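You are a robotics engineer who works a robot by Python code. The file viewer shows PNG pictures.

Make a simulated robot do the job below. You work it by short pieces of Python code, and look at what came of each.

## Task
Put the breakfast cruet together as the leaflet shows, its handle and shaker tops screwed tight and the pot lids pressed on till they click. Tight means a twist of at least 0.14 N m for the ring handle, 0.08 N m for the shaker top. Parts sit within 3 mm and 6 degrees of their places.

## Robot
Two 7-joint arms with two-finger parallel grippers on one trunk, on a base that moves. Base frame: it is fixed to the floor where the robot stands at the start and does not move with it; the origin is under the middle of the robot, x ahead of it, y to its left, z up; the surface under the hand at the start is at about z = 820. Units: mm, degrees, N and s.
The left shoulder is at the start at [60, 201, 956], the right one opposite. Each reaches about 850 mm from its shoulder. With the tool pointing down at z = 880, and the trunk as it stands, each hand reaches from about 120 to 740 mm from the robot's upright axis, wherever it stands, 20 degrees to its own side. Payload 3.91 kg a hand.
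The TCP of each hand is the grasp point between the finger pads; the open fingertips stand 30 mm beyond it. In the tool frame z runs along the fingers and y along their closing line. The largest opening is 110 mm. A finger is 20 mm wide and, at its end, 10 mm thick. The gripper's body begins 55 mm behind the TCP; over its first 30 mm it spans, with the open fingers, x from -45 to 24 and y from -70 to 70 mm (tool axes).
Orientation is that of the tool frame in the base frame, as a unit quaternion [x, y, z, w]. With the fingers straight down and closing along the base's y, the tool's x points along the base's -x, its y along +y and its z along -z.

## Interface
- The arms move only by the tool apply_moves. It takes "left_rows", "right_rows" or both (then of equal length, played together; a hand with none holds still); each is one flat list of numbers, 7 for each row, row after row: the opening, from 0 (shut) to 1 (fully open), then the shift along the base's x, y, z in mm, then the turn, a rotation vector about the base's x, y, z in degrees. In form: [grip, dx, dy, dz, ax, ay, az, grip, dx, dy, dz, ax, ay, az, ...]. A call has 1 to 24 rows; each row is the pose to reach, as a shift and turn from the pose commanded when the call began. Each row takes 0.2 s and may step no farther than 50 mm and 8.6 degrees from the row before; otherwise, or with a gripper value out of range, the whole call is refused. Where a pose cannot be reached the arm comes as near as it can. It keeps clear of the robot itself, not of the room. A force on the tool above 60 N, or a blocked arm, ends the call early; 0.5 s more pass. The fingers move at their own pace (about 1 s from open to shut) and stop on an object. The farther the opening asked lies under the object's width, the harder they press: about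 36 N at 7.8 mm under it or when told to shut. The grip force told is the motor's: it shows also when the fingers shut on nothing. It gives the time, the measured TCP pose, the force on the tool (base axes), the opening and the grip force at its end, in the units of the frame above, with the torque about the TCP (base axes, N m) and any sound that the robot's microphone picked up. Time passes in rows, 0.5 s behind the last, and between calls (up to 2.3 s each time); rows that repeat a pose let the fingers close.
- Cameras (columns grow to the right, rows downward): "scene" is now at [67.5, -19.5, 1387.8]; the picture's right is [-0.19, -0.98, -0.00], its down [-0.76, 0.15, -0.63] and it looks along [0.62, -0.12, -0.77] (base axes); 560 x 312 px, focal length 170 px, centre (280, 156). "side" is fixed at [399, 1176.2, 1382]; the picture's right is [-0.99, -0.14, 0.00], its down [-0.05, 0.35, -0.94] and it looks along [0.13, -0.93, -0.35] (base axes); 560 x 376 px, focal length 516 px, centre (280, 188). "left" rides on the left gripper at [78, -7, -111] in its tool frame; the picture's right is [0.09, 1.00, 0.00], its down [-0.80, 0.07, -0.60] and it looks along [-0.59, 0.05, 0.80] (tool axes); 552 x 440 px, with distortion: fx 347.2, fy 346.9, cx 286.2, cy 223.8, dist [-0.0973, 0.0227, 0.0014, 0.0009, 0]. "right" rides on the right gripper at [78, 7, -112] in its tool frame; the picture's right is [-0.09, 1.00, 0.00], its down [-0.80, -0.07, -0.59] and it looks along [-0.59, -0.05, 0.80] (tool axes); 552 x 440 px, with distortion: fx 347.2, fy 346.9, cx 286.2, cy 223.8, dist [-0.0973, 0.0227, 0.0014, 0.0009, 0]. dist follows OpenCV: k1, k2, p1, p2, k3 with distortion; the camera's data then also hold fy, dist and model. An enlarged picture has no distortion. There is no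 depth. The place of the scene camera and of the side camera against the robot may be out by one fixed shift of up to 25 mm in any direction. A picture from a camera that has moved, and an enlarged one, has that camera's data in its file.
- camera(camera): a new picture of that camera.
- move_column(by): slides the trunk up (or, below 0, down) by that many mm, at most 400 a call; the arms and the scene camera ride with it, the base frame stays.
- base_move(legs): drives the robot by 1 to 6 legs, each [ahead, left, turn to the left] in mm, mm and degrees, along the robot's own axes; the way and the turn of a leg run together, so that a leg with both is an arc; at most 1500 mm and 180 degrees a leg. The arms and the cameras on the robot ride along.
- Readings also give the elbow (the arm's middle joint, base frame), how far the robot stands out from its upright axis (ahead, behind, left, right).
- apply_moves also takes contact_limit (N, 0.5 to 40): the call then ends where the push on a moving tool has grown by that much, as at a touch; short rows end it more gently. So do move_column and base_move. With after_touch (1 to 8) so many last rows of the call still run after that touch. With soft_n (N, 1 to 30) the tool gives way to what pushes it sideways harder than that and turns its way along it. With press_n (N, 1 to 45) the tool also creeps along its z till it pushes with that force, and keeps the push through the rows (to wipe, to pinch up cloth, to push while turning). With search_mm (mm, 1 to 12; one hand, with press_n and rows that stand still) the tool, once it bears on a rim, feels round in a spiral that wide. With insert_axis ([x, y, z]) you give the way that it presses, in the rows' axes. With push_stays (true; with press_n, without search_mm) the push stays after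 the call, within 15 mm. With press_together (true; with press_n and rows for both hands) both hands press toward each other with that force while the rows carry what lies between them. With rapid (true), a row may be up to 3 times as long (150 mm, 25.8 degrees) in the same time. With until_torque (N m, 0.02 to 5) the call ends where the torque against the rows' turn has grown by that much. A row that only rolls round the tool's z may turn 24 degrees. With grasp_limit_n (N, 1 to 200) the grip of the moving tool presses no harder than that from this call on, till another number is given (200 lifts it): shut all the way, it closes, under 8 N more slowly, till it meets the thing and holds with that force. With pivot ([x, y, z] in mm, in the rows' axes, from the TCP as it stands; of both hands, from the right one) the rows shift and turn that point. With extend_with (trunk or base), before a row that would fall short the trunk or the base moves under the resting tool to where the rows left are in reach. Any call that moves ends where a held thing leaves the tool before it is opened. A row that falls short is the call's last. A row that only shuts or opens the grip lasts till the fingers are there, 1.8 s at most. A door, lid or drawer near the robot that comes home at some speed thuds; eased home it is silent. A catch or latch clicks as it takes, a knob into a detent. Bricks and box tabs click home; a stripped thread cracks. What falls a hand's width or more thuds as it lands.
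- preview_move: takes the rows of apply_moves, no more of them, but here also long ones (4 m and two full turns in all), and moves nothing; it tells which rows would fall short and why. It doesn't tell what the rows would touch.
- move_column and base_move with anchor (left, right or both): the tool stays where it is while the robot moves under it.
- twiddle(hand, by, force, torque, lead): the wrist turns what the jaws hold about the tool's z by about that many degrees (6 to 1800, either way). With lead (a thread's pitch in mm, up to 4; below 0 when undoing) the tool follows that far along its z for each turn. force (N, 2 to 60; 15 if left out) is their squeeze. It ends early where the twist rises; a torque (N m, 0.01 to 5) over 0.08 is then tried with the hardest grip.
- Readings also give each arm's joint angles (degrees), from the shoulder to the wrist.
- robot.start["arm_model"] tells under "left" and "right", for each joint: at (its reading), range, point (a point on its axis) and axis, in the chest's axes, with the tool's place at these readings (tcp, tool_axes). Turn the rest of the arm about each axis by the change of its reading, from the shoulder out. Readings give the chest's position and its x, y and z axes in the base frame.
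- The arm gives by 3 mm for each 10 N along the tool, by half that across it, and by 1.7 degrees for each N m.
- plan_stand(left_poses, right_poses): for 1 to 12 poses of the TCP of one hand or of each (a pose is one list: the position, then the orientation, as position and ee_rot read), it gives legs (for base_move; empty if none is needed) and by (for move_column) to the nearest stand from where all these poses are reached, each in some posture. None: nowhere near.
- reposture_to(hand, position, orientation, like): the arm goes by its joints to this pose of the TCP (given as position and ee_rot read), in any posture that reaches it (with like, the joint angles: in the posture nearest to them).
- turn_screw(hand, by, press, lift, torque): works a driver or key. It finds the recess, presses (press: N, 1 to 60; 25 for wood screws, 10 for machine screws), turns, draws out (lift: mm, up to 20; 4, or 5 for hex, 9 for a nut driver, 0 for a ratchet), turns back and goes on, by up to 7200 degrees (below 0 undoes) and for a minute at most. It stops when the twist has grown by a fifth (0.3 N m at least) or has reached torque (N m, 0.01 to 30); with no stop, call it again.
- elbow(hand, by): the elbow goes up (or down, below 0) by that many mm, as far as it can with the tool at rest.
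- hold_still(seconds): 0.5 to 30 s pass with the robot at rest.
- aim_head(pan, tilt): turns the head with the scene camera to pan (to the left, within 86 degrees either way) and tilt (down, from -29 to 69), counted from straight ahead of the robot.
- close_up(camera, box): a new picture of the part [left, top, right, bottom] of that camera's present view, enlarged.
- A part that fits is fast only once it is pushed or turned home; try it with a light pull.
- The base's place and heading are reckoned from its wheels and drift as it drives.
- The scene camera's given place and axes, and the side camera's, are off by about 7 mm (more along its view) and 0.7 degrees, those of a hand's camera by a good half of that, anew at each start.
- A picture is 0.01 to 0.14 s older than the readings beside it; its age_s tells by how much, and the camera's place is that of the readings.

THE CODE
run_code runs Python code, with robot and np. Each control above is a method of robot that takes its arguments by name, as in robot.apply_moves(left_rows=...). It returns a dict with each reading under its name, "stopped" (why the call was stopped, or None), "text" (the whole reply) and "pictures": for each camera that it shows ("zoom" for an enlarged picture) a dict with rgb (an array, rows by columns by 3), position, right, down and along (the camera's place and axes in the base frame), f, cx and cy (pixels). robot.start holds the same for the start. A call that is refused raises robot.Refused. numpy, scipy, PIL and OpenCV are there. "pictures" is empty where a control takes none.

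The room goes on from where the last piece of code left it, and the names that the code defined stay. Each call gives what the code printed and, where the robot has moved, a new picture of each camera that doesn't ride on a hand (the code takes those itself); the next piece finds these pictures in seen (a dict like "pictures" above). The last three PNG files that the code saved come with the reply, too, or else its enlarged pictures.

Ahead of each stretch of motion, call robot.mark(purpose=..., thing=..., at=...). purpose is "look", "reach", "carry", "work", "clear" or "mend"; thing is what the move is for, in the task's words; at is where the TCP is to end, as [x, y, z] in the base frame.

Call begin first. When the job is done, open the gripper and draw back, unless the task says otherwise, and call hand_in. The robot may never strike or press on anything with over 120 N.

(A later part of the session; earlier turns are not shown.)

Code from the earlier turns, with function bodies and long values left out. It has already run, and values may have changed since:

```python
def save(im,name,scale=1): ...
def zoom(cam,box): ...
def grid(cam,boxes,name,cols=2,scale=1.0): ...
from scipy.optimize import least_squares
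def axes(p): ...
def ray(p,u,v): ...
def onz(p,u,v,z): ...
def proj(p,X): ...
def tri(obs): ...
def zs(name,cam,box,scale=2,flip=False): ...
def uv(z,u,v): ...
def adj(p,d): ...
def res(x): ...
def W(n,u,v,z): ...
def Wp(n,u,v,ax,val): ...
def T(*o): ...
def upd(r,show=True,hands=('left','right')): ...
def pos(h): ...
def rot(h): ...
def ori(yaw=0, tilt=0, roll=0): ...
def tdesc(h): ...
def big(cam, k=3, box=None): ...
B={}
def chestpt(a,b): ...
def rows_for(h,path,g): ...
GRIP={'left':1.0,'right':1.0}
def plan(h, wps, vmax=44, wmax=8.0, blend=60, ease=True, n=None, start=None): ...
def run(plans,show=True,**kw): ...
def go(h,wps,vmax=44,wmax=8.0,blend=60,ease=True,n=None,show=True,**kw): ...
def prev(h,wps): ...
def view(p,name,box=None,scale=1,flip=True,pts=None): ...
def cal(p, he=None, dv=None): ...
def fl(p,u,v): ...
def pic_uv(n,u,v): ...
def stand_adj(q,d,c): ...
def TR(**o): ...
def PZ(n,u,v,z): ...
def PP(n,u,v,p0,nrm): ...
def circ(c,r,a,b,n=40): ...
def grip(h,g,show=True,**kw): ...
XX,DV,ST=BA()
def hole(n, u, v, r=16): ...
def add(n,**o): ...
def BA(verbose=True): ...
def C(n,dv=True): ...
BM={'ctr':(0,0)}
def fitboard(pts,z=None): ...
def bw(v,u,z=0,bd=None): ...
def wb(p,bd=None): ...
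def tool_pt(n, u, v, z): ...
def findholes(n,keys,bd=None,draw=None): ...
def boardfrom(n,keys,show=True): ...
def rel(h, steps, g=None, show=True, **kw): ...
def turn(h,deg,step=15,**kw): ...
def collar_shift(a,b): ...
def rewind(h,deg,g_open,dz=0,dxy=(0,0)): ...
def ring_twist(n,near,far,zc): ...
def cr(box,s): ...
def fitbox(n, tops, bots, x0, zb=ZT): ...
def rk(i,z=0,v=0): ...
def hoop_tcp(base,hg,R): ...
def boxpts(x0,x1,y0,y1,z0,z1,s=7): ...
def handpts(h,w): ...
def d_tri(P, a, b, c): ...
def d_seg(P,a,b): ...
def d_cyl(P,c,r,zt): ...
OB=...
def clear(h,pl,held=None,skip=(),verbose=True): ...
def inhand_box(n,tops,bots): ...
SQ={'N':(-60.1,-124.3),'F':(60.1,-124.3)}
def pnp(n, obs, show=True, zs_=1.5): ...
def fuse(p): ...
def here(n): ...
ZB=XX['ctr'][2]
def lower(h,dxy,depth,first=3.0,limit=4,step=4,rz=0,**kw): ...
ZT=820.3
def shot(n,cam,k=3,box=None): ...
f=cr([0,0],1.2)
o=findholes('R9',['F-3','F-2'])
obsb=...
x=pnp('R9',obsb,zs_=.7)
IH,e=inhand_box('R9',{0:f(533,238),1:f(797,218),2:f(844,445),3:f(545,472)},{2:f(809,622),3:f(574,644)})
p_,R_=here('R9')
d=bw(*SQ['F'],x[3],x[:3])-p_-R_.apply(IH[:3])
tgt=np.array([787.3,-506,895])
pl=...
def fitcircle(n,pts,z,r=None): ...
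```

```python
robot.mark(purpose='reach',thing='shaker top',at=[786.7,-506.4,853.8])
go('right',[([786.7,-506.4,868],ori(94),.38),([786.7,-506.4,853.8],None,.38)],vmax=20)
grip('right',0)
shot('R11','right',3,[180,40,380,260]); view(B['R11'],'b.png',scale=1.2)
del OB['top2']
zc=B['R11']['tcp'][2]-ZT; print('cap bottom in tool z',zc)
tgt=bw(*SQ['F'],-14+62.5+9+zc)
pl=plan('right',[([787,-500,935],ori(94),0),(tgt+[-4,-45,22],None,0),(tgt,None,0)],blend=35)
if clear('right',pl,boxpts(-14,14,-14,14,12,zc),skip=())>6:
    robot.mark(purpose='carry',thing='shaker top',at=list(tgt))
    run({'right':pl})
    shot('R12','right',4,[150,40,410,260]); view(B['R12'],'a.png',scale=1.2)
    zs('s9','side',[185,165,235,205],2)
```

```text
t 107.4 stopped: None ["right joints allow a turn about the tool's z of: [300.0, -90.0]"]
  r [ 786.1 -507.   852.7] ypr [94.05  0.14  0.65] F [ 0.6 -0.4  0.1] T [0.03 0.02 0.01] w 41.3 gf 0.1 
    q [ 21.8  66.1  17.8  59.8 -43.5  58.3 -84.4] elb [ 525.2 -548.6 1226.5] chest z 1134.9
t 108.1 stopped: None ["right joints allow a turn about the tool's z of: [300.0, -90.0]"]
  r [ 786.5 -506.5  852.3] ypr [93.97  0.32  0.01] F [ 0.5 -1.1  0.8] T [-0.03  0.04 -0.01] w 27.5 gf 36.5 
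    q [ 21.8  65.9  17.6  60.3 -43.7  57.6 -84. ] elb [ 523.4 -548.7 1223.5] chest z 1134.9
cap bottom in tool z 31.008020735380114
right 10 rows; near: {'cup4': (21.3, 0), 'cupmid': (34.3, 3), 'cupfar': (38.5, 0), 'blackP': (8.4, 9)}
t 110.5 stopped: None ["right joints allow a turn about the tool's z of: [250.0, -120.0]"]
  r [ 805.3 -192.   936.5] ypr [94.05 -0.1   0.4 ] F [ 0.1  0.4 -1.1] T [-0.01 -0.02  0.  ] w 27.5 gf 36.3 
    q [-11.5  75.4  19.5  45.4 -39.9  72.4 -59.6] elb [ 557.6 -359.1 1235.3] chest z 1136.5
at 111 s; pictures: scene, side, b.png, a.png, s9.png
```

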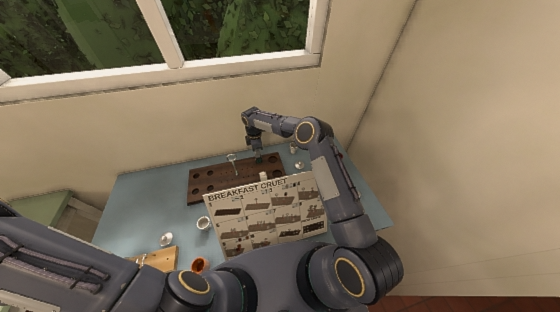

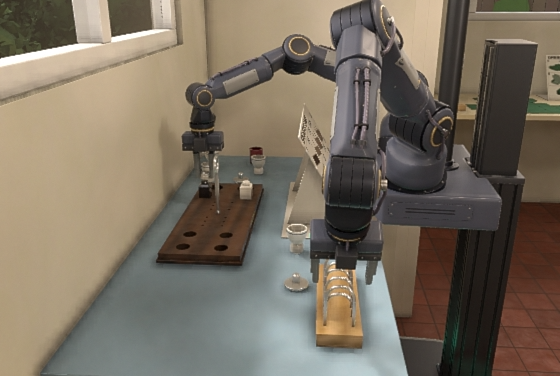

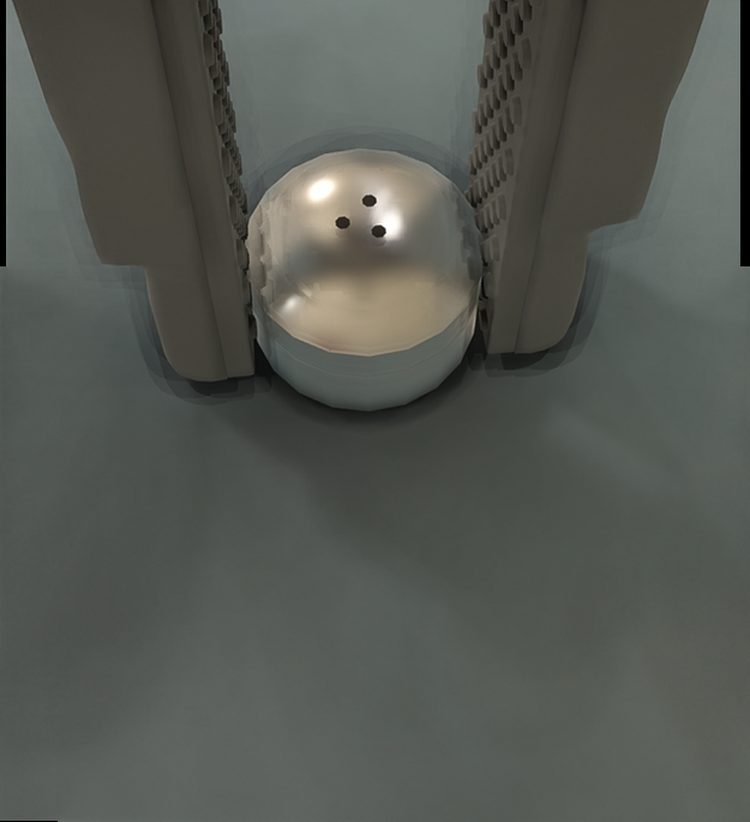

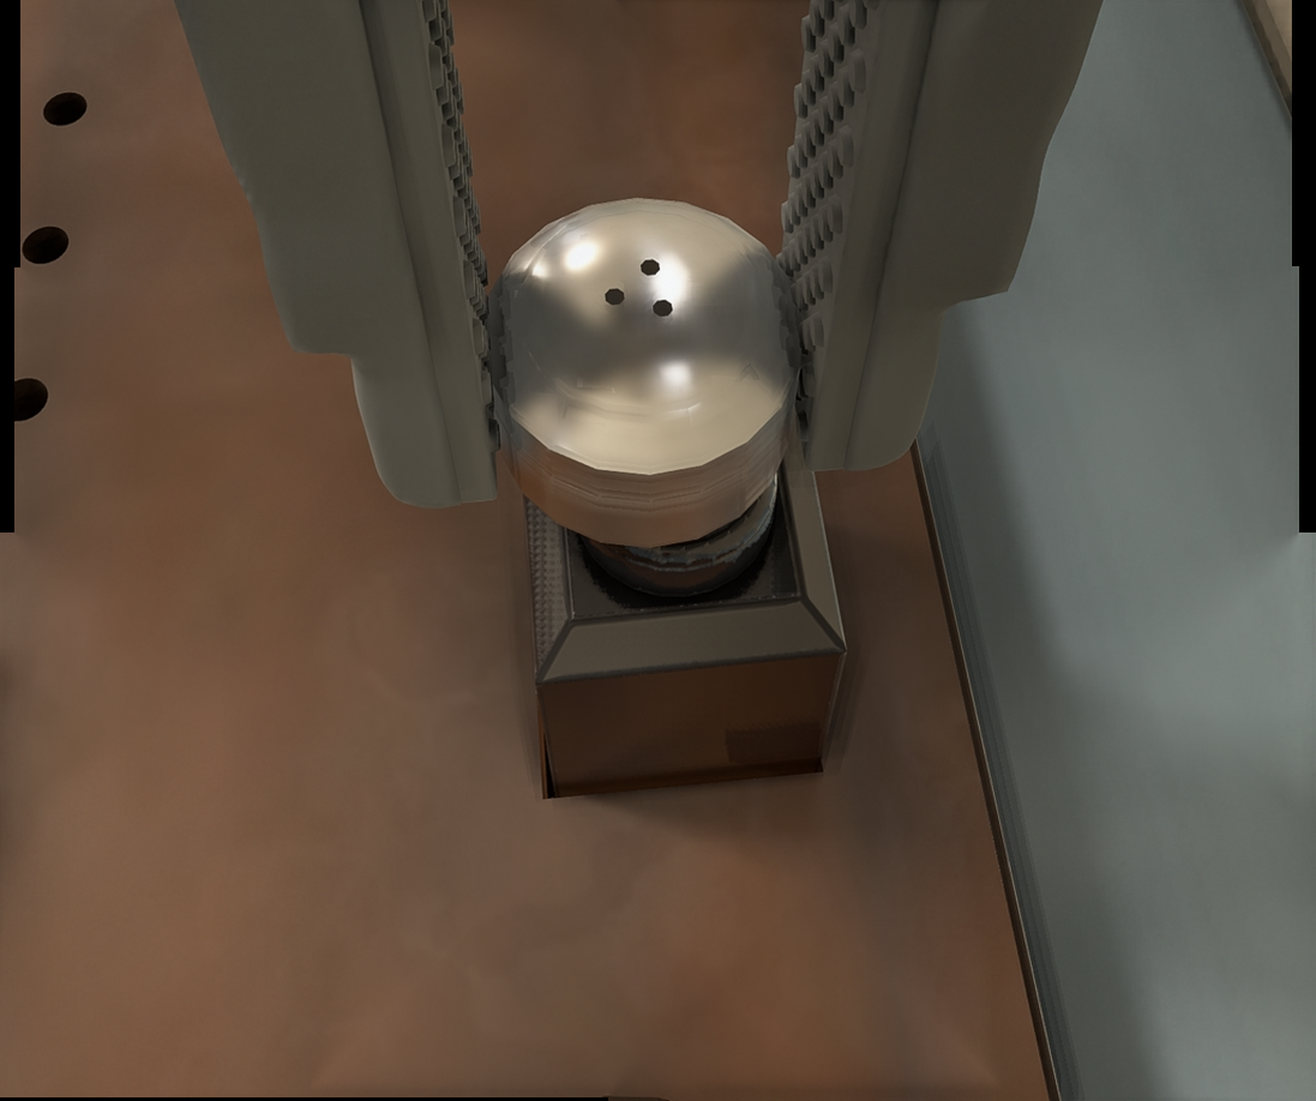

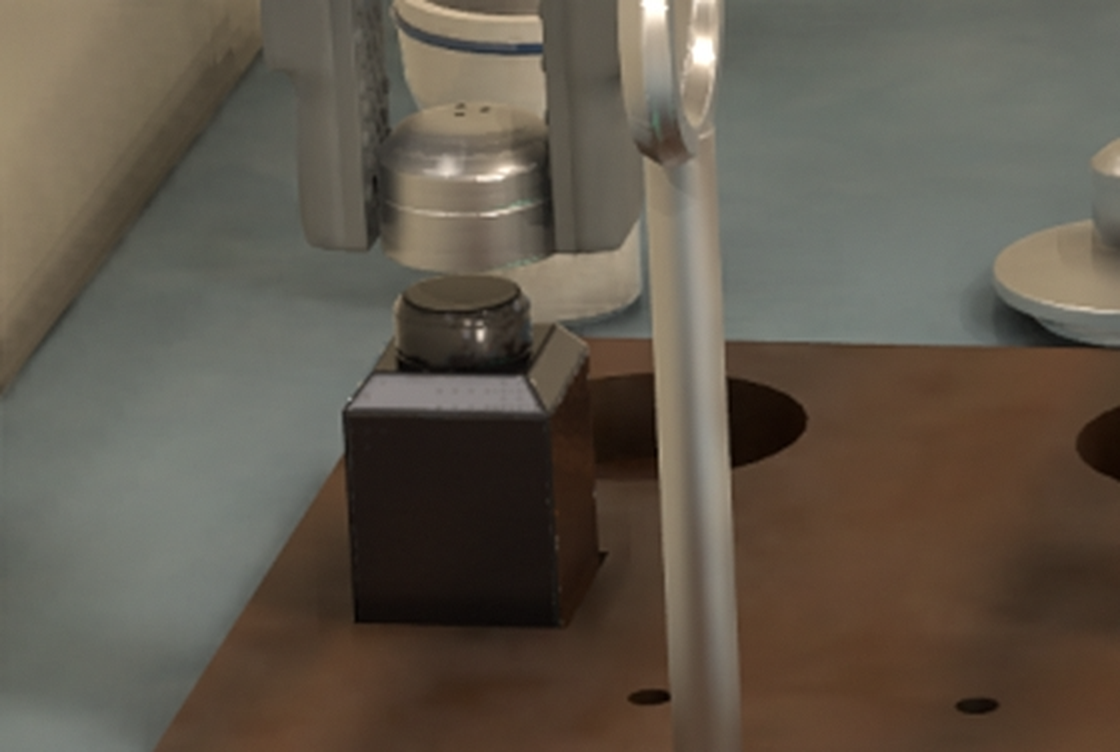

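```python
f=cr([0,0],1.2)
o=findholes('R12',['F-1','F-2'])
obsb=[(BM[k],a) for k,a in o.items()]+[((43.6,-140.8),f(543,798)),((76.6,-140.8),f(823,771))]
x=pnp('R12',obsb,zs_=.7)
a=PZ('R12',*f(537,684),ZB+x[3]+35.7); b=PZ('R12',*f(846,651),ZB+x[3]+35.7); print(np.linalg.norm(a-b))
uu=bw(0,1)-bw(0,0); neck=(a+b)/2+15.9*uu; print('neck',neck,wb(neck,x[:3]))
cap=tool_pt('R12',*f(642.3,290.7),11.2); print('cap in tool',cap,[tool_pt('R12',*f(u,v),31.6) for u,v in[(655,546)]])
p_,R_=here('R12'); d=neck-p_-R_.apply(cap); print(d)
print('side',Wp('s9',466,240,1,-193)-Wp('s9',462,293,1,-195))
```

```text
R12 board [740.58 -73.74   3.39  -1.51] max res 13.5
31.861461632769068
neck [ 808.19 -193.79  881.08] [  60.39 -123.85]
cap in tool [ 0.11  0.01 11.2 ] [array([14.93,  0.34, 31.6 ])]
[  3.06  -1.75 -43.9 ]
side [-1.72  2.    9.41]
at 111 s; pictures: none, as the robot has not moved
```

```python
obsb=[(BM['F-1'],f(65,108.5)),(BM['F-2'],f(45.5,245)),((43.6,-140.8),f(543,798)),((76.6,-140.8),f(823,771))]
x=pnp('R12',obsb,zs_=.7)
a=PZ('R12',*f(537,684),ZB+x[3]+35.7); b=PZ('R12',*f(846,651),ZB+x[3]+35.7); print(np.linalg.norm(a-b))
neck=(a+b)/2+15.9*uu; print('neck',neck,wb(neck,x[:3]))
d=neck-p_-R_.apply(cap); print(d)
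```

```text
R12 board [ 695.48 -114.45   23.06   31.83] max res 63.8
25.49538492178147
neck [ 807.19 -206.14  914.42] [  66.86 -128.12]
[  2.06 -14.09 -10.55]
at 111 s; pictures: none, as the robot has not moved
```

```python
obsb=[(BM['N-1'],f(65,108.5)),(BM['N-2'],f(45.5,245)),((43.6,-140.8),f(543,798)),((76.6,-140.8),f(823,771))]
x=pnp('R12',obsb,zs_=.7)
a=PZ('R12',*f(537,684),ZB+x[3]+35.7); b=PZ('R12',*f(846,651),ZB+x[3]+35.7); print(np.linalg.norm(a-b))
neck=(a+b)/2+15.9*uu; print('neck',neck,wb(neck,x[:3]))
d=neck-p_-R_.apply(cap); print(d)
if np.abs(d[:2]).max()<4 and abs(x[3])<2:
    r=lower('right',d[:2],22,first=4,step=3,limit=3)
    zs('s9','side',[185,165,235,205],2)
```

```text
R12 board [739.02 -74.71   3.94  -0.36] max res 1.4
31.64210955797855
neck [ 808.15 -194.22  882.22] [  60.75 -123.98]
[  3.02  -2.18 -42.75]
t 112.2 stopped: stopped in row 6 (right hand): the force on the tool changed by as much as was asked; the commanded pose now lies on the row's line, as far along as the tool got ["right joints allow a turn about the tool's z of: [250.0, -110.0]", "stopped in row 6 (right hand): the force on the tool changed by as much as was asked; the commanded pose now lies on the row's line, as far along as the tool got"]
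  r [ 808.8 -194.8  925. ] ypr [93.97 -0.03  0.81] F [-2.3 -1.1 -1.7] T [-0.04  0.16  0.02] w 27.5 gf 36.2 
    q [-11.2  77.2  19.3  43.3 -39.9  72.5 -60.6] elb [ 561.4 -362.9 1230.2] chest z 1136.4
at 112 s; pictures: scene, side, s9.png
```

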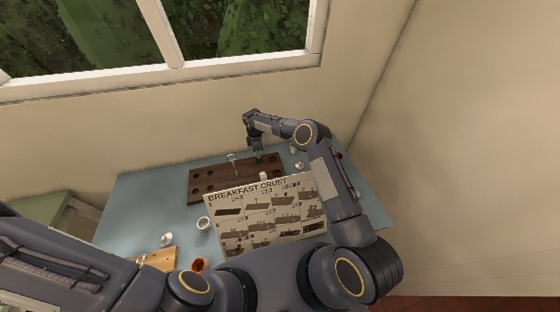

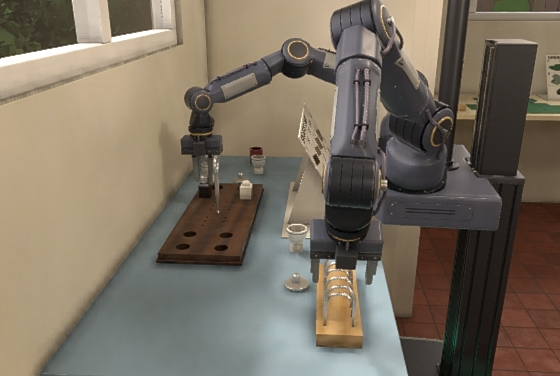

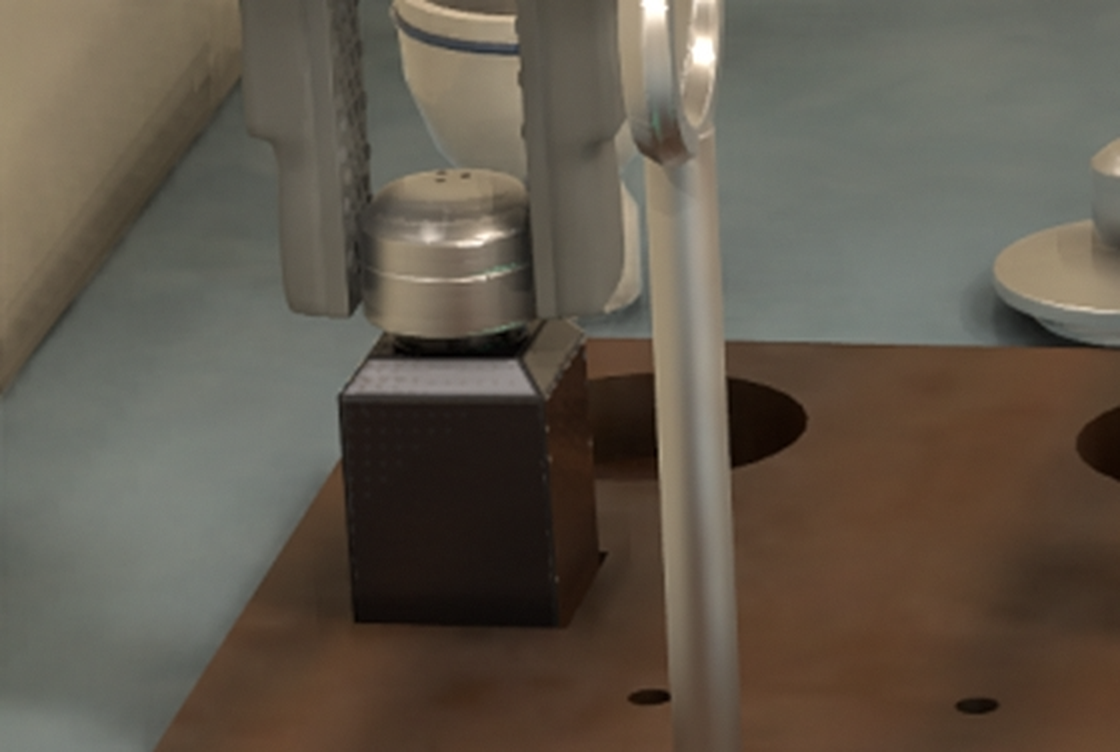

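```python
robot.mark(purpose='work',thing='shaker top',at=[807.3,-194.8,920])
st=[(-.8,0,-1.2),(-1.5,-.2,-2.4)]+[(-1.5,-.2,-2.4,0,0,-a) for a in np.linspace(11,225,20)]
r=rel('right',st,press_n=3,until_torque=0.09)
zs('s9','side',[185,165,235,205],2)
```

```text
t 117.1 stopped: None ["right joints allow a turn about the tool's z of: [30.0, -340.0]"]
  r [ 807.8 -195.3  921.3] ypr [-131.07    0.01    0.26] F [-2.2 -0.1  3.3] T [-0.01  0.08  0.03] w 27.5 gf 36.2 
    q [-25.2  76.8 -19.8  45.3   0.2  65.4 150.3] elb [ 535.7 -288.7 1254.9] chest z 1136.4
at 117 s; pictures: scene, side, s9.png
```

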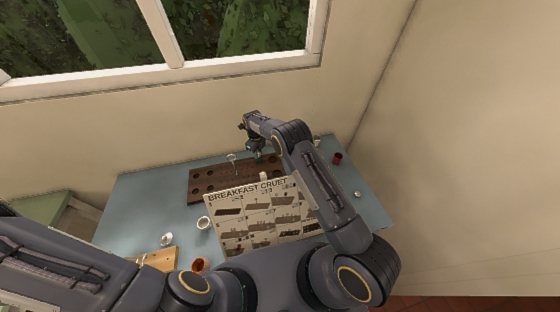

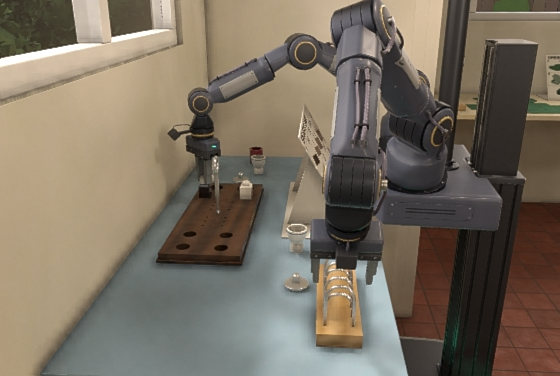

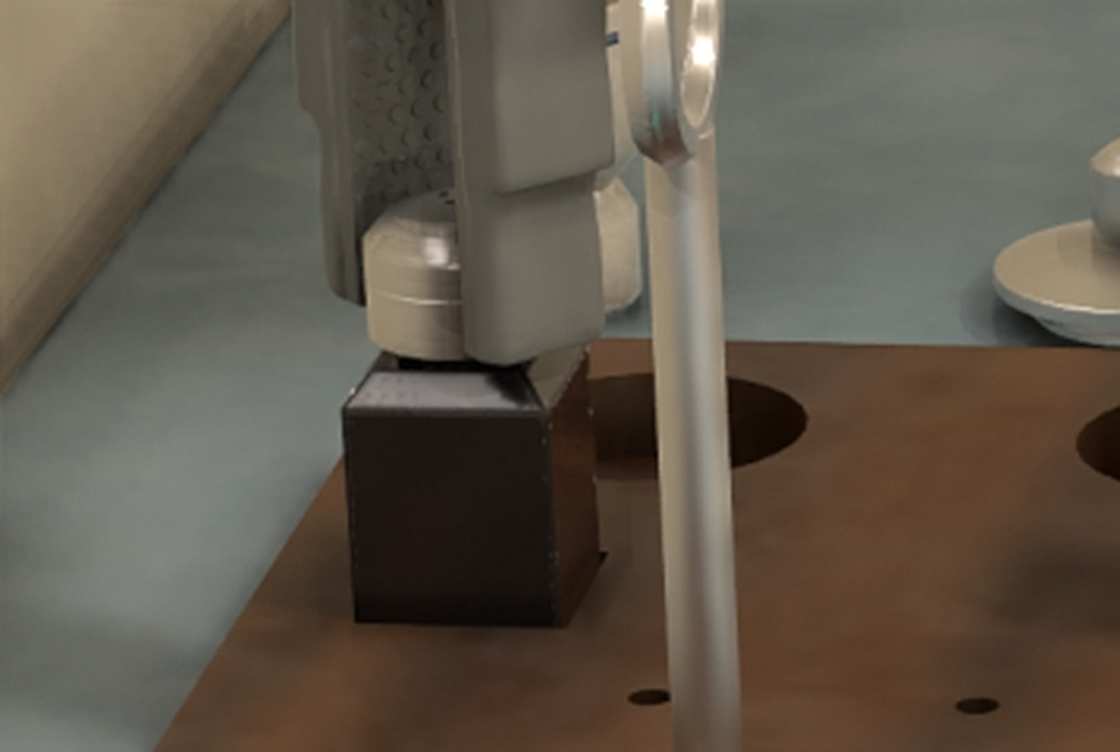

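```python
def rewind(h,deg,g_open,d=(0,0,0)):
    n=int(np.ceil(deg/23.9)); rows=[g_open,0,0,0,0,0,0]
    for i in range(n): rows+=[g_open]+list(np.array(d)*(i+1)/n)+[0,0,deg*(i+1)/n]
    GRIP[h]=g_open
    return upd(robot.apply_moves(**{h+'_rows':[float(x) for x in rows]}),True,(h,))
rewind('right',238,.36,(-.8,0,1.2))
shot('R13','right',4,[150,40,410,260]); view(B['R13'],'a.png',scale=1)
grip('right',0)
r=turn('right',252,10.5,press_n=3,until_torque=0.09)
zs('s9','side',[185,165,235,205],2)
```

```text
t 120.2 stopped: None ["right joints allow a turn about the tool's z of: [270.0, -100.0]"]
  r [ 807.3 -194.8  921.3] ypr [107.66   0.11   0.35] F [0.4 0.6 0.6] T [-0.01  0.01  0.02] w 39.4 gf 0.0 
    q [-11.5  76.7  18.1  44.8 -39.4  71.2 -73.7] elb [ 561.5 -360.9 1231.5] chest z 1133.7
t 120.7 stopped: None ["right joints allow a turn about the tool's z of: [270.0, -100.0]"]
  r [ 807.3 -194.9  921.6] ypr [107.09  -0.28   0.2 ] F [-0.2  0.9  0.1] T [-0.06  0.01 -0.02] w 27.7 gf 35.6 
    q [-11.3  76.5  18.2  45.1 -39.1  70.8 -73.3] elb [ 561.  -363.5 1230. ] chest z 1133.7
t 126.0 stopped: None ["right joints allow a turn about the tool's z of: [20.0, -350.0]"]
  r [ 806.8 -195.2  919.9] ypr [-144.83   -0.21    0.29] F [ 0.6 -1.1  3.2] T [-0.08  0.    0.05] w 27.6 gf 36.0 
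    q [-27.2  77.7 -25.4  45.    6.2  66.  161.8] elb [ 532.8 -280.5 1254.5] chest z 1133.7
at 126 s; pictures: scene, side, a.png, s9.png
```

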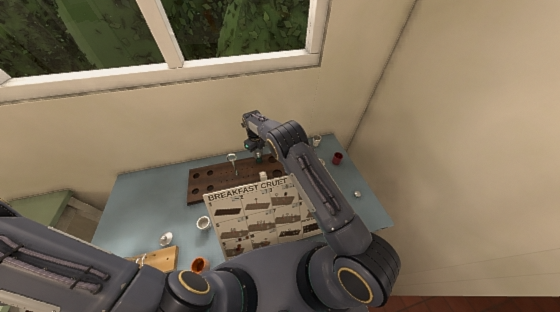

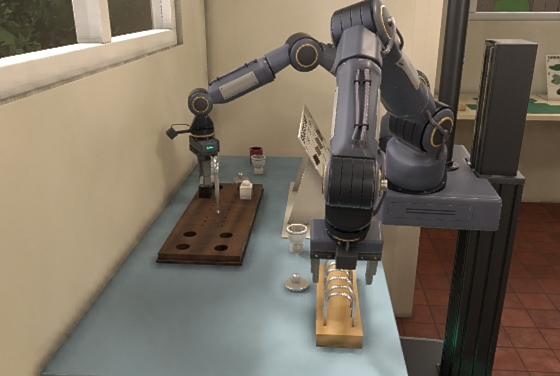

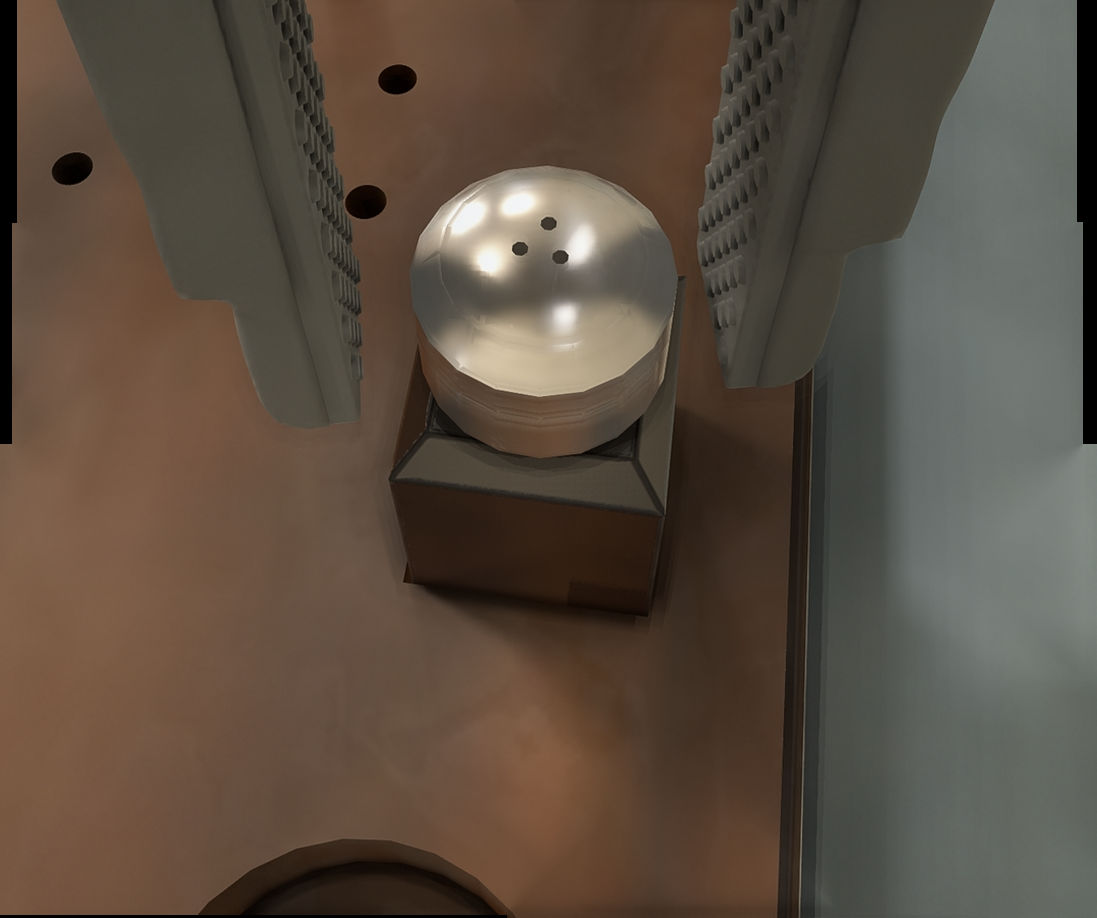

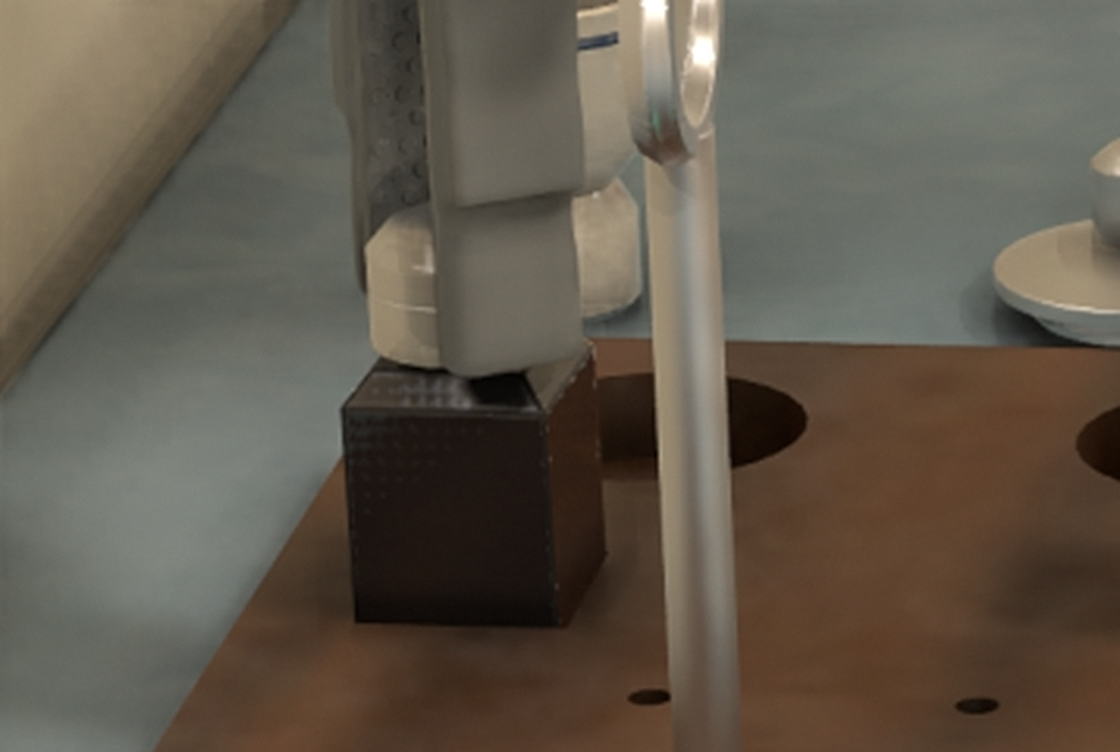

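```python
rewind('right',190,.36,(0,0,2.2))
grip('right',0,show=False)
r=turn('right',180,7.5,press_n=3,until_torque=0.10)
zs('s9','side',[185,165,235,205],2)
```

```text
t 128.6 stopped: None ["right joints allow a turn about the tool's z of: [210.0, -160.0]"]
  r [ 805.9 -196.3  920.9] ypr [45.28 -0.04  0.11] F [ 0.  -0.5  1.7] T [0.01 0.02 0.02] w 39.6 gf 0.1 
    q [-15.9  75.4   5.6  45.7 -26.5  67.7 -15.7] elb [ 553.3 -340.  1242.8] chest z 1133.7
t 134.8 stopped: None ["right joints allow a turn about the tool's z of: [30.0, -340.0]"]
  r [ 807.3 -194.7  920. ] ypr [-135.08   -0.04    0.11] F [ 0.3 -0.1  2.4] T [ 0.01 -0.03 -0.01] w 28.0 gf 35.7 
    q [-27.4  77.7 -26.   45.2   7.1  65.7 151.5] elb [ 532.  -279.8 1254.6] chest z 1133.7
at 135 s; pictures: scene, side, s9.png
```

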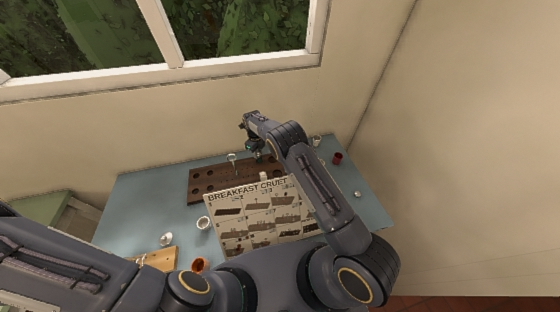

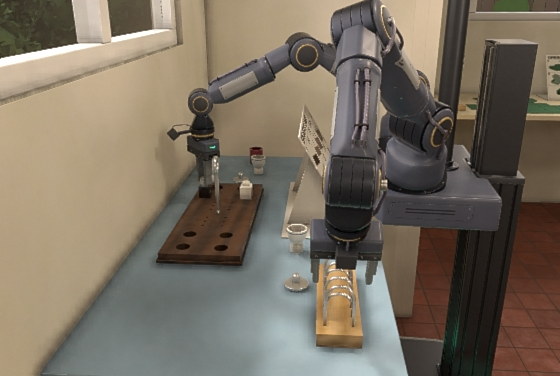

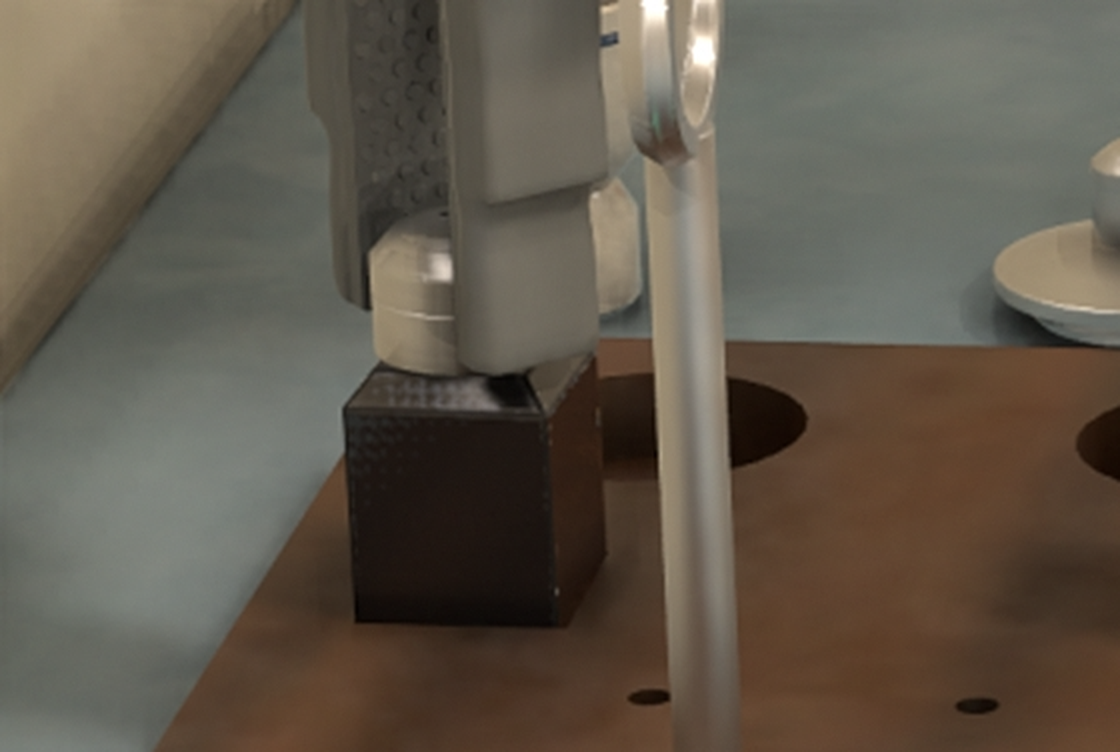

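```python
rewind('right',214,.36,(0,0,1.8))
grip('right',0,show=False)
r=turn('right',168,7,press_n=3,until_torque=0.10)
zs('s9','side',[185,165,235,205],2)
```

```text
t 137.5 stopped: None ["right joints allow a turn about the tool's z of: [240.0, -130.0]"]
  r [ 806.8 -194.4  920.2] ypr [79.7   0.01  0.16] F [0.5 0.  0.1] T [ 0.02 -0.02 -0.04] w 40.2 gf 0.1 
    q [-14.7  75.7   8.8  45.4 -29.8  68.4 -48.9] elb [ 557.4 -342.9 1243. ] chest z 1133.7
t 140.6 stopped: stopped in row 9 (right hand): the torque grew by the amount asked; the commanded pose is now the measured one ["right joints allow a turn about the tool's z of: [190.0, -180.0]", 'stopped in row 9 (right hand): the torque grew by the amount asked; the commanded pose is now the measured one']
  r [ 806.4 -195.   919.2] ypr [24.49 -0.07  0.34] F [1.5 0.8 0.1] T [ 0.05  0.   -0.02] w 27.7 gf 36.4 
    q [-18.   75.3  -0.3  45.6 -20.1  66.5   2.9] elb [ 550.5 -328.9 1252.7] chest z 1133.6
at 141 s; pictures: scene, side, s9.png
```

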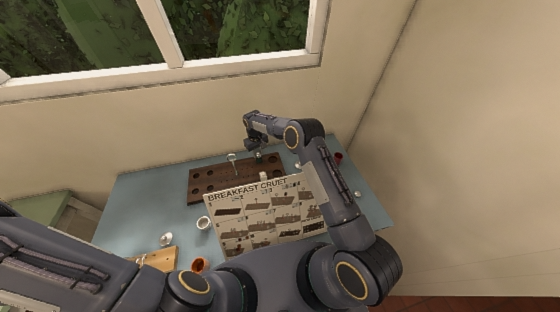

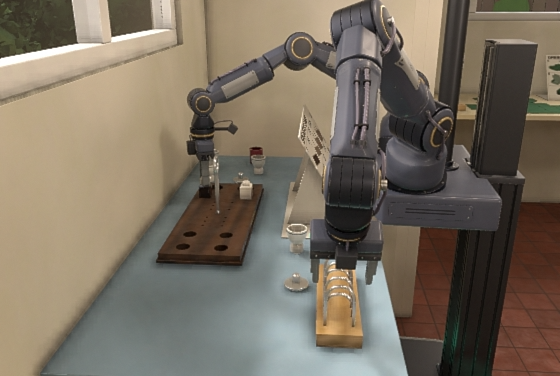

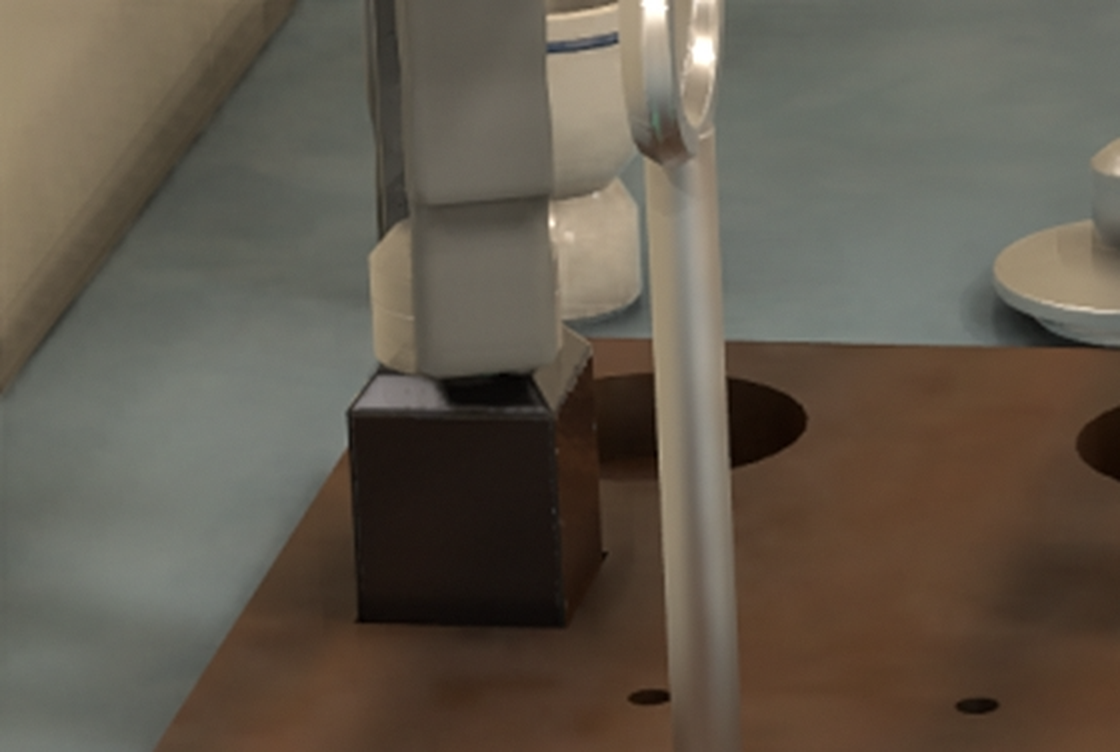

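```python
r=rel('right',[(0,0,0,0,0,-a) for a in (2,4,6,8,9.5,11)],until_torque=0.2)
```

```text
t 142.8 stopped: None ["right joints allow a turn about the tool's z of: [180.0, -200.0]"]
  r [ 806.1 -195.5  919.1] ypr [13.78 -0.38  0.3 ] F [3.4 0.2 1.4] T [ 0.09 -0.09  0.12] w 27.7 gf 35.9 
    q [-18.7  75.1  -2.1  46.2 -18.3  65.8  12.7] elb [ 546.1 -325.5 1255.2] chest z 1133.7
at 143 s; pictures: scene, side
```

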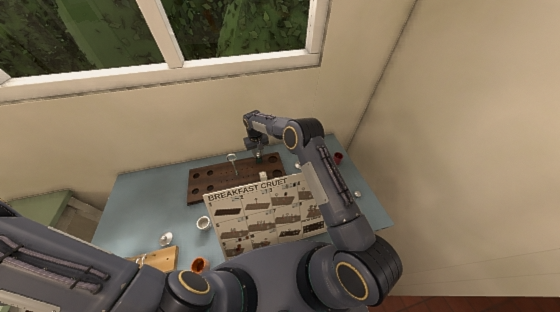

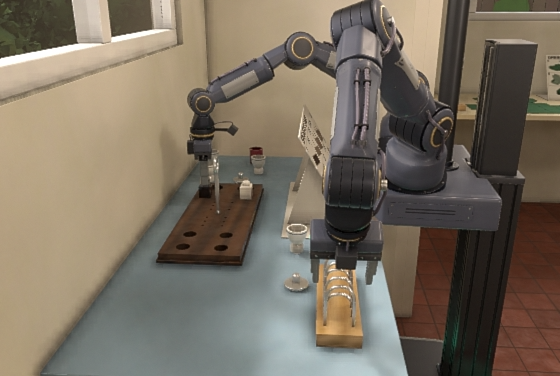

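```python
r=rel('right',[(0,0,0,0,0,-a) for a in (2,4,6)],until_torque=0.1)
print(r['text'][-600:])
```

```text
t 143.9 stopped: stopped in row 3 (right hand): the torque grew by the amount asked; the commanded pose is now the measured one ["right joints allow a turn about the tool's z of: [170.0, -200.0]", 'stopped in row 3 (right hand): the torque grew by the amount asked; the commanded pose is now the measured one']
  r [ 804.8 -194.8  920.4] ypr [10.44 -0.13  0.22] F [ 0.8 -0.6  0.1] T [ 0.03 -0.03  0.02] w 27.7 gf 36.3 
    q [-19.   75.2  -2.8  46.  -17.7  66.   15.8] elb [ 546.6 -324.8 1252.6] chest z 1133.7
ht_width: 27.7
right_finger_force: 36.3
right_joint angles: [-19.0, 75.2, -2.8, 46.0, -17.7, 66.0, 15.8]
right_elbow: [546.6, -324.8, 1252.6]
right joints allow a turn about the tool's z of: [170.0, -200.0]
trunk travel left (down, up): [-579.0, 11.0]
robot x, y, heading: [178.3, -192.4, 0.1]
stands out: [678.0, 287.0, 731.0, 289.0]
chest position: [181.8, -192.3, 1133.7]
chest axes: [[1.0, -0.0003, -0.0022], [0.0002, 1.0, -0.0016], [0.0022, 0.0016, 1.0]]
head pan, tilt: [-11.0, 50.7]
stopped in row 3 (right hand): the torque grew by the amount asked; the commanded pose is now the measured one
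at 144 s; pictures: scene, side
```

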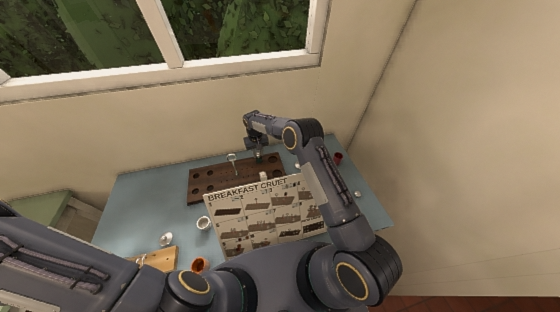

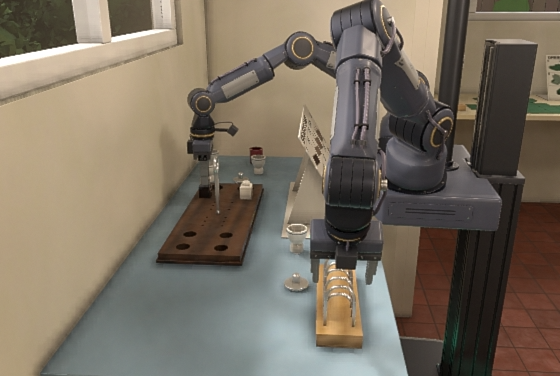

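```python
OB['blackP']=(tuple(bw(*SQ['F'])[:2]),17,908)
robot.mark(purpose='clear',thing='shaker top',at=[805,-196,960])
grip('right',.4,show=False)
shot('R14','right',3,[130,40,430,300]); view(B['R14'],'b.png')
tgt=np.array([523.8,-636.5,893])
pl=plan('right',[([805,-197,965],None,.4),([720,-470,975],ori(50),.4),([570,-620,960],ori(85),.4),(tgt+[0,0,35],ori(92),.4),(tgt,ori(94),.4)],blend=35)
if clear('right',pl,skip=('blackP',))>8:
    robot.mark(purpose='reach',thing='shaker top',at=list(tgt))
    run({'right':pl})
    shot('R15','right',3,[130,40,430,300]); view(B['R15'],'a.png',scale=1.2)
```

```text
right 16 rows; near: {'ring': (41.8, 0), 'top1': (21.9, 15)}
t 148.3 stopped: None ["right joints allow a turn about the tool's z of: [360.0, -80.0]"]
  r [ 526.3 -638.   895.1] ypr [94.3  -0.09  0.24] F [-0.2  0.5 -0.5] T [ 0.02  0.02 -0.03] w 44.1 gf 0.0 
    q [  44.5   31.     5.6  109.4  -36.1   31.8 -104.6] elb [ 361.3 -607.3 1364.9] chest z 1134.6
at 148 s; pictures: scene, side, b.png, a.png
```

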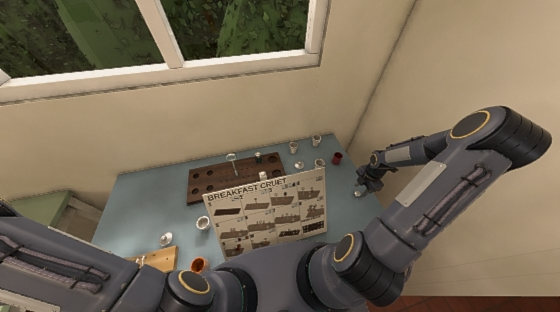

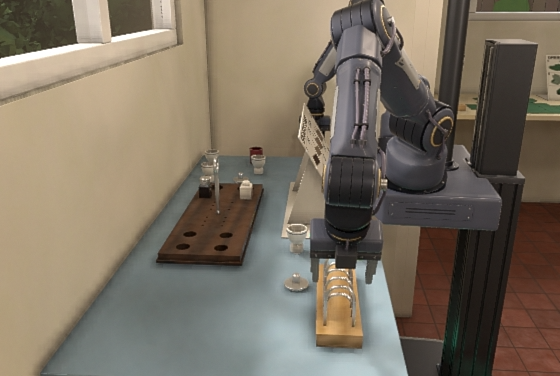

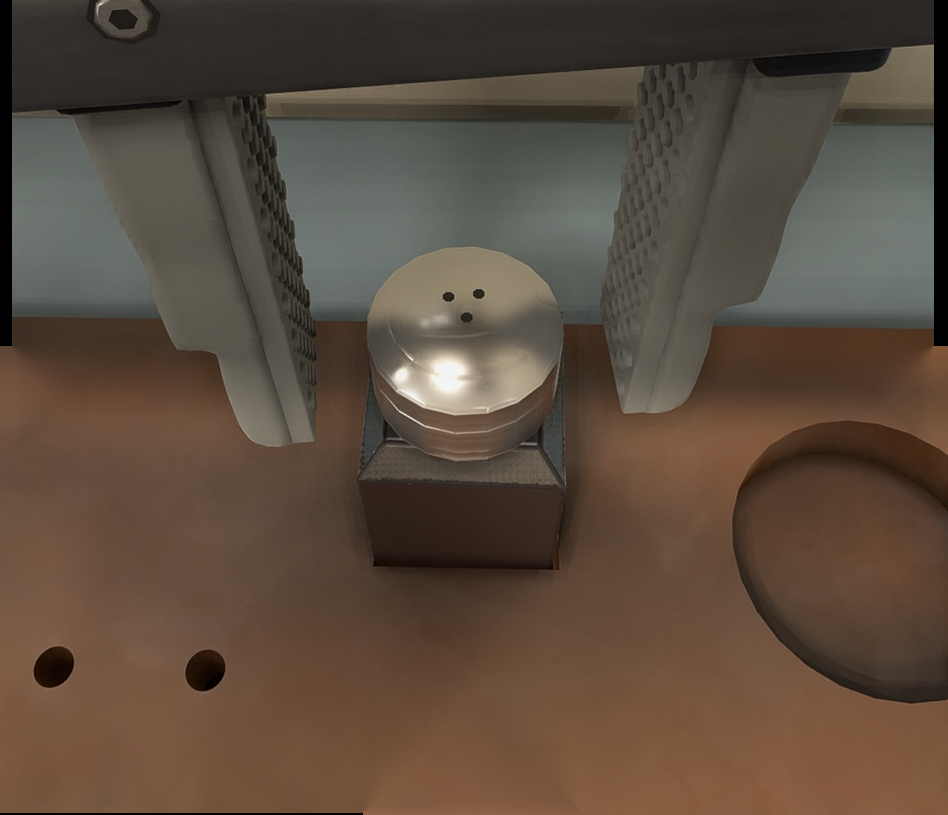

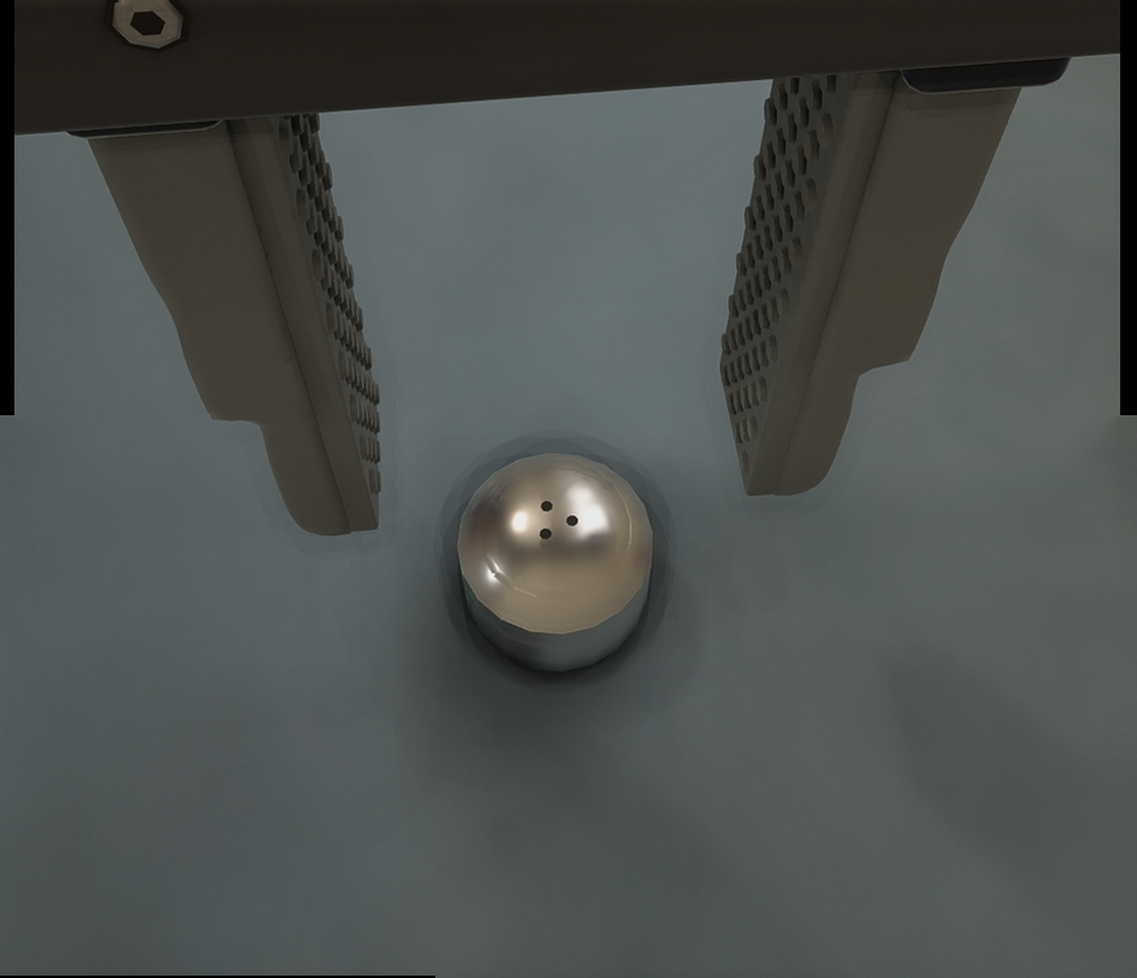

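```python
f=cr([0,0],1.2)
c=PZ('R15',*f(554.7,520.3),840.8); print(c)
robot.mark(purpose='reach',thing='shaker top',at=[c[0],c[1],854.5])
go('right',[([c[0],c[1],868],ori(94),.37),([c[0],c[1],854.5],None,.37)],vmax=20)
grip('right',0)
shot('R16','right',3,[180,40,380,260])
del OB['top1']
zc=B['R16']['tcp'][2]-ZT; print('cap bottom in tool z',zc)
tgt=bw(*SQ['N'],-14+62.5+8+zc)
pl=plan('right',[([c[0]+10,c[1]+3,930],ori(94),0),([660,-520,960],None,0),(tgt+[2,-50,26],None,0),(tgt,None,0)],blend=40)
if clear('right',pl,boxpts(-14,14,-14,14,12,zc))>6:
    robot.mark(purpose='carry',thing='shaker top',at=list(tgt))
    run({'right':pl})
    shot('R17','right',4,[150,40,410,260]); view(B['R17'],'a.png',scale=1.2)
    zs('s9','side',[225,165,275,205],2)
```

```text
[ 526.08 -636.84  840.8 ]
t 150.2 stopped: None ["right joints allow a turn about the tool's z of: [360.0, -90.0]"]
  r [ 524.2 -637.2  853. ] ypr [94.3   0.01 -0.16] F [-0.3 -0.5 -0.2] T [ 0.   -0.02 -0.01] w 40.4 gf 0.0 
    q [  43.7   37.2    2.4  108.5  -39.5   25.9 -101.6] elb [ 386.1 -620.  1338.8] chest z 1134.6
t 150.9 stopped: None ["right joints allow a turn about the tool's z of: [360.0, -90.0]"]
  r [ 524.8 -636.6  853.2] ypr [94.3  -0.08 -0.08] F [-0.3 -0.5 -0.2] T [-0.01 -0.01  0.01] w 27.7 gf 36.4 
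    q [  43.5   37.3    2.3  108.5  -39.6   25.8 -101.4] elb [ 388.4 -618.4 1337.9] chest z 1134.6
cap bottom in tool z 33.5538576063085
right 14 rows; near: {'white': (7.4, 13)}
t 154.2 stopped: None ["right joints allow a turn about the tool's z of: [280.0, -140.0]"]
  r [ 688.4 -202.8  936.7] ypr [94.3   0.08 -0.08] F [ 0.2  0.4 -0.3] T [ 0.01  0.04 -0.03] w 27.7 gf 36.3 
    q [-15.4  57.6  10.4  83.4 -35.3  52.9 -47.7] elb [ 514.9 -385.5 1332.3] chest z 1134.7
at 154 s; pictures: scene, side, a.png, s9.png
```

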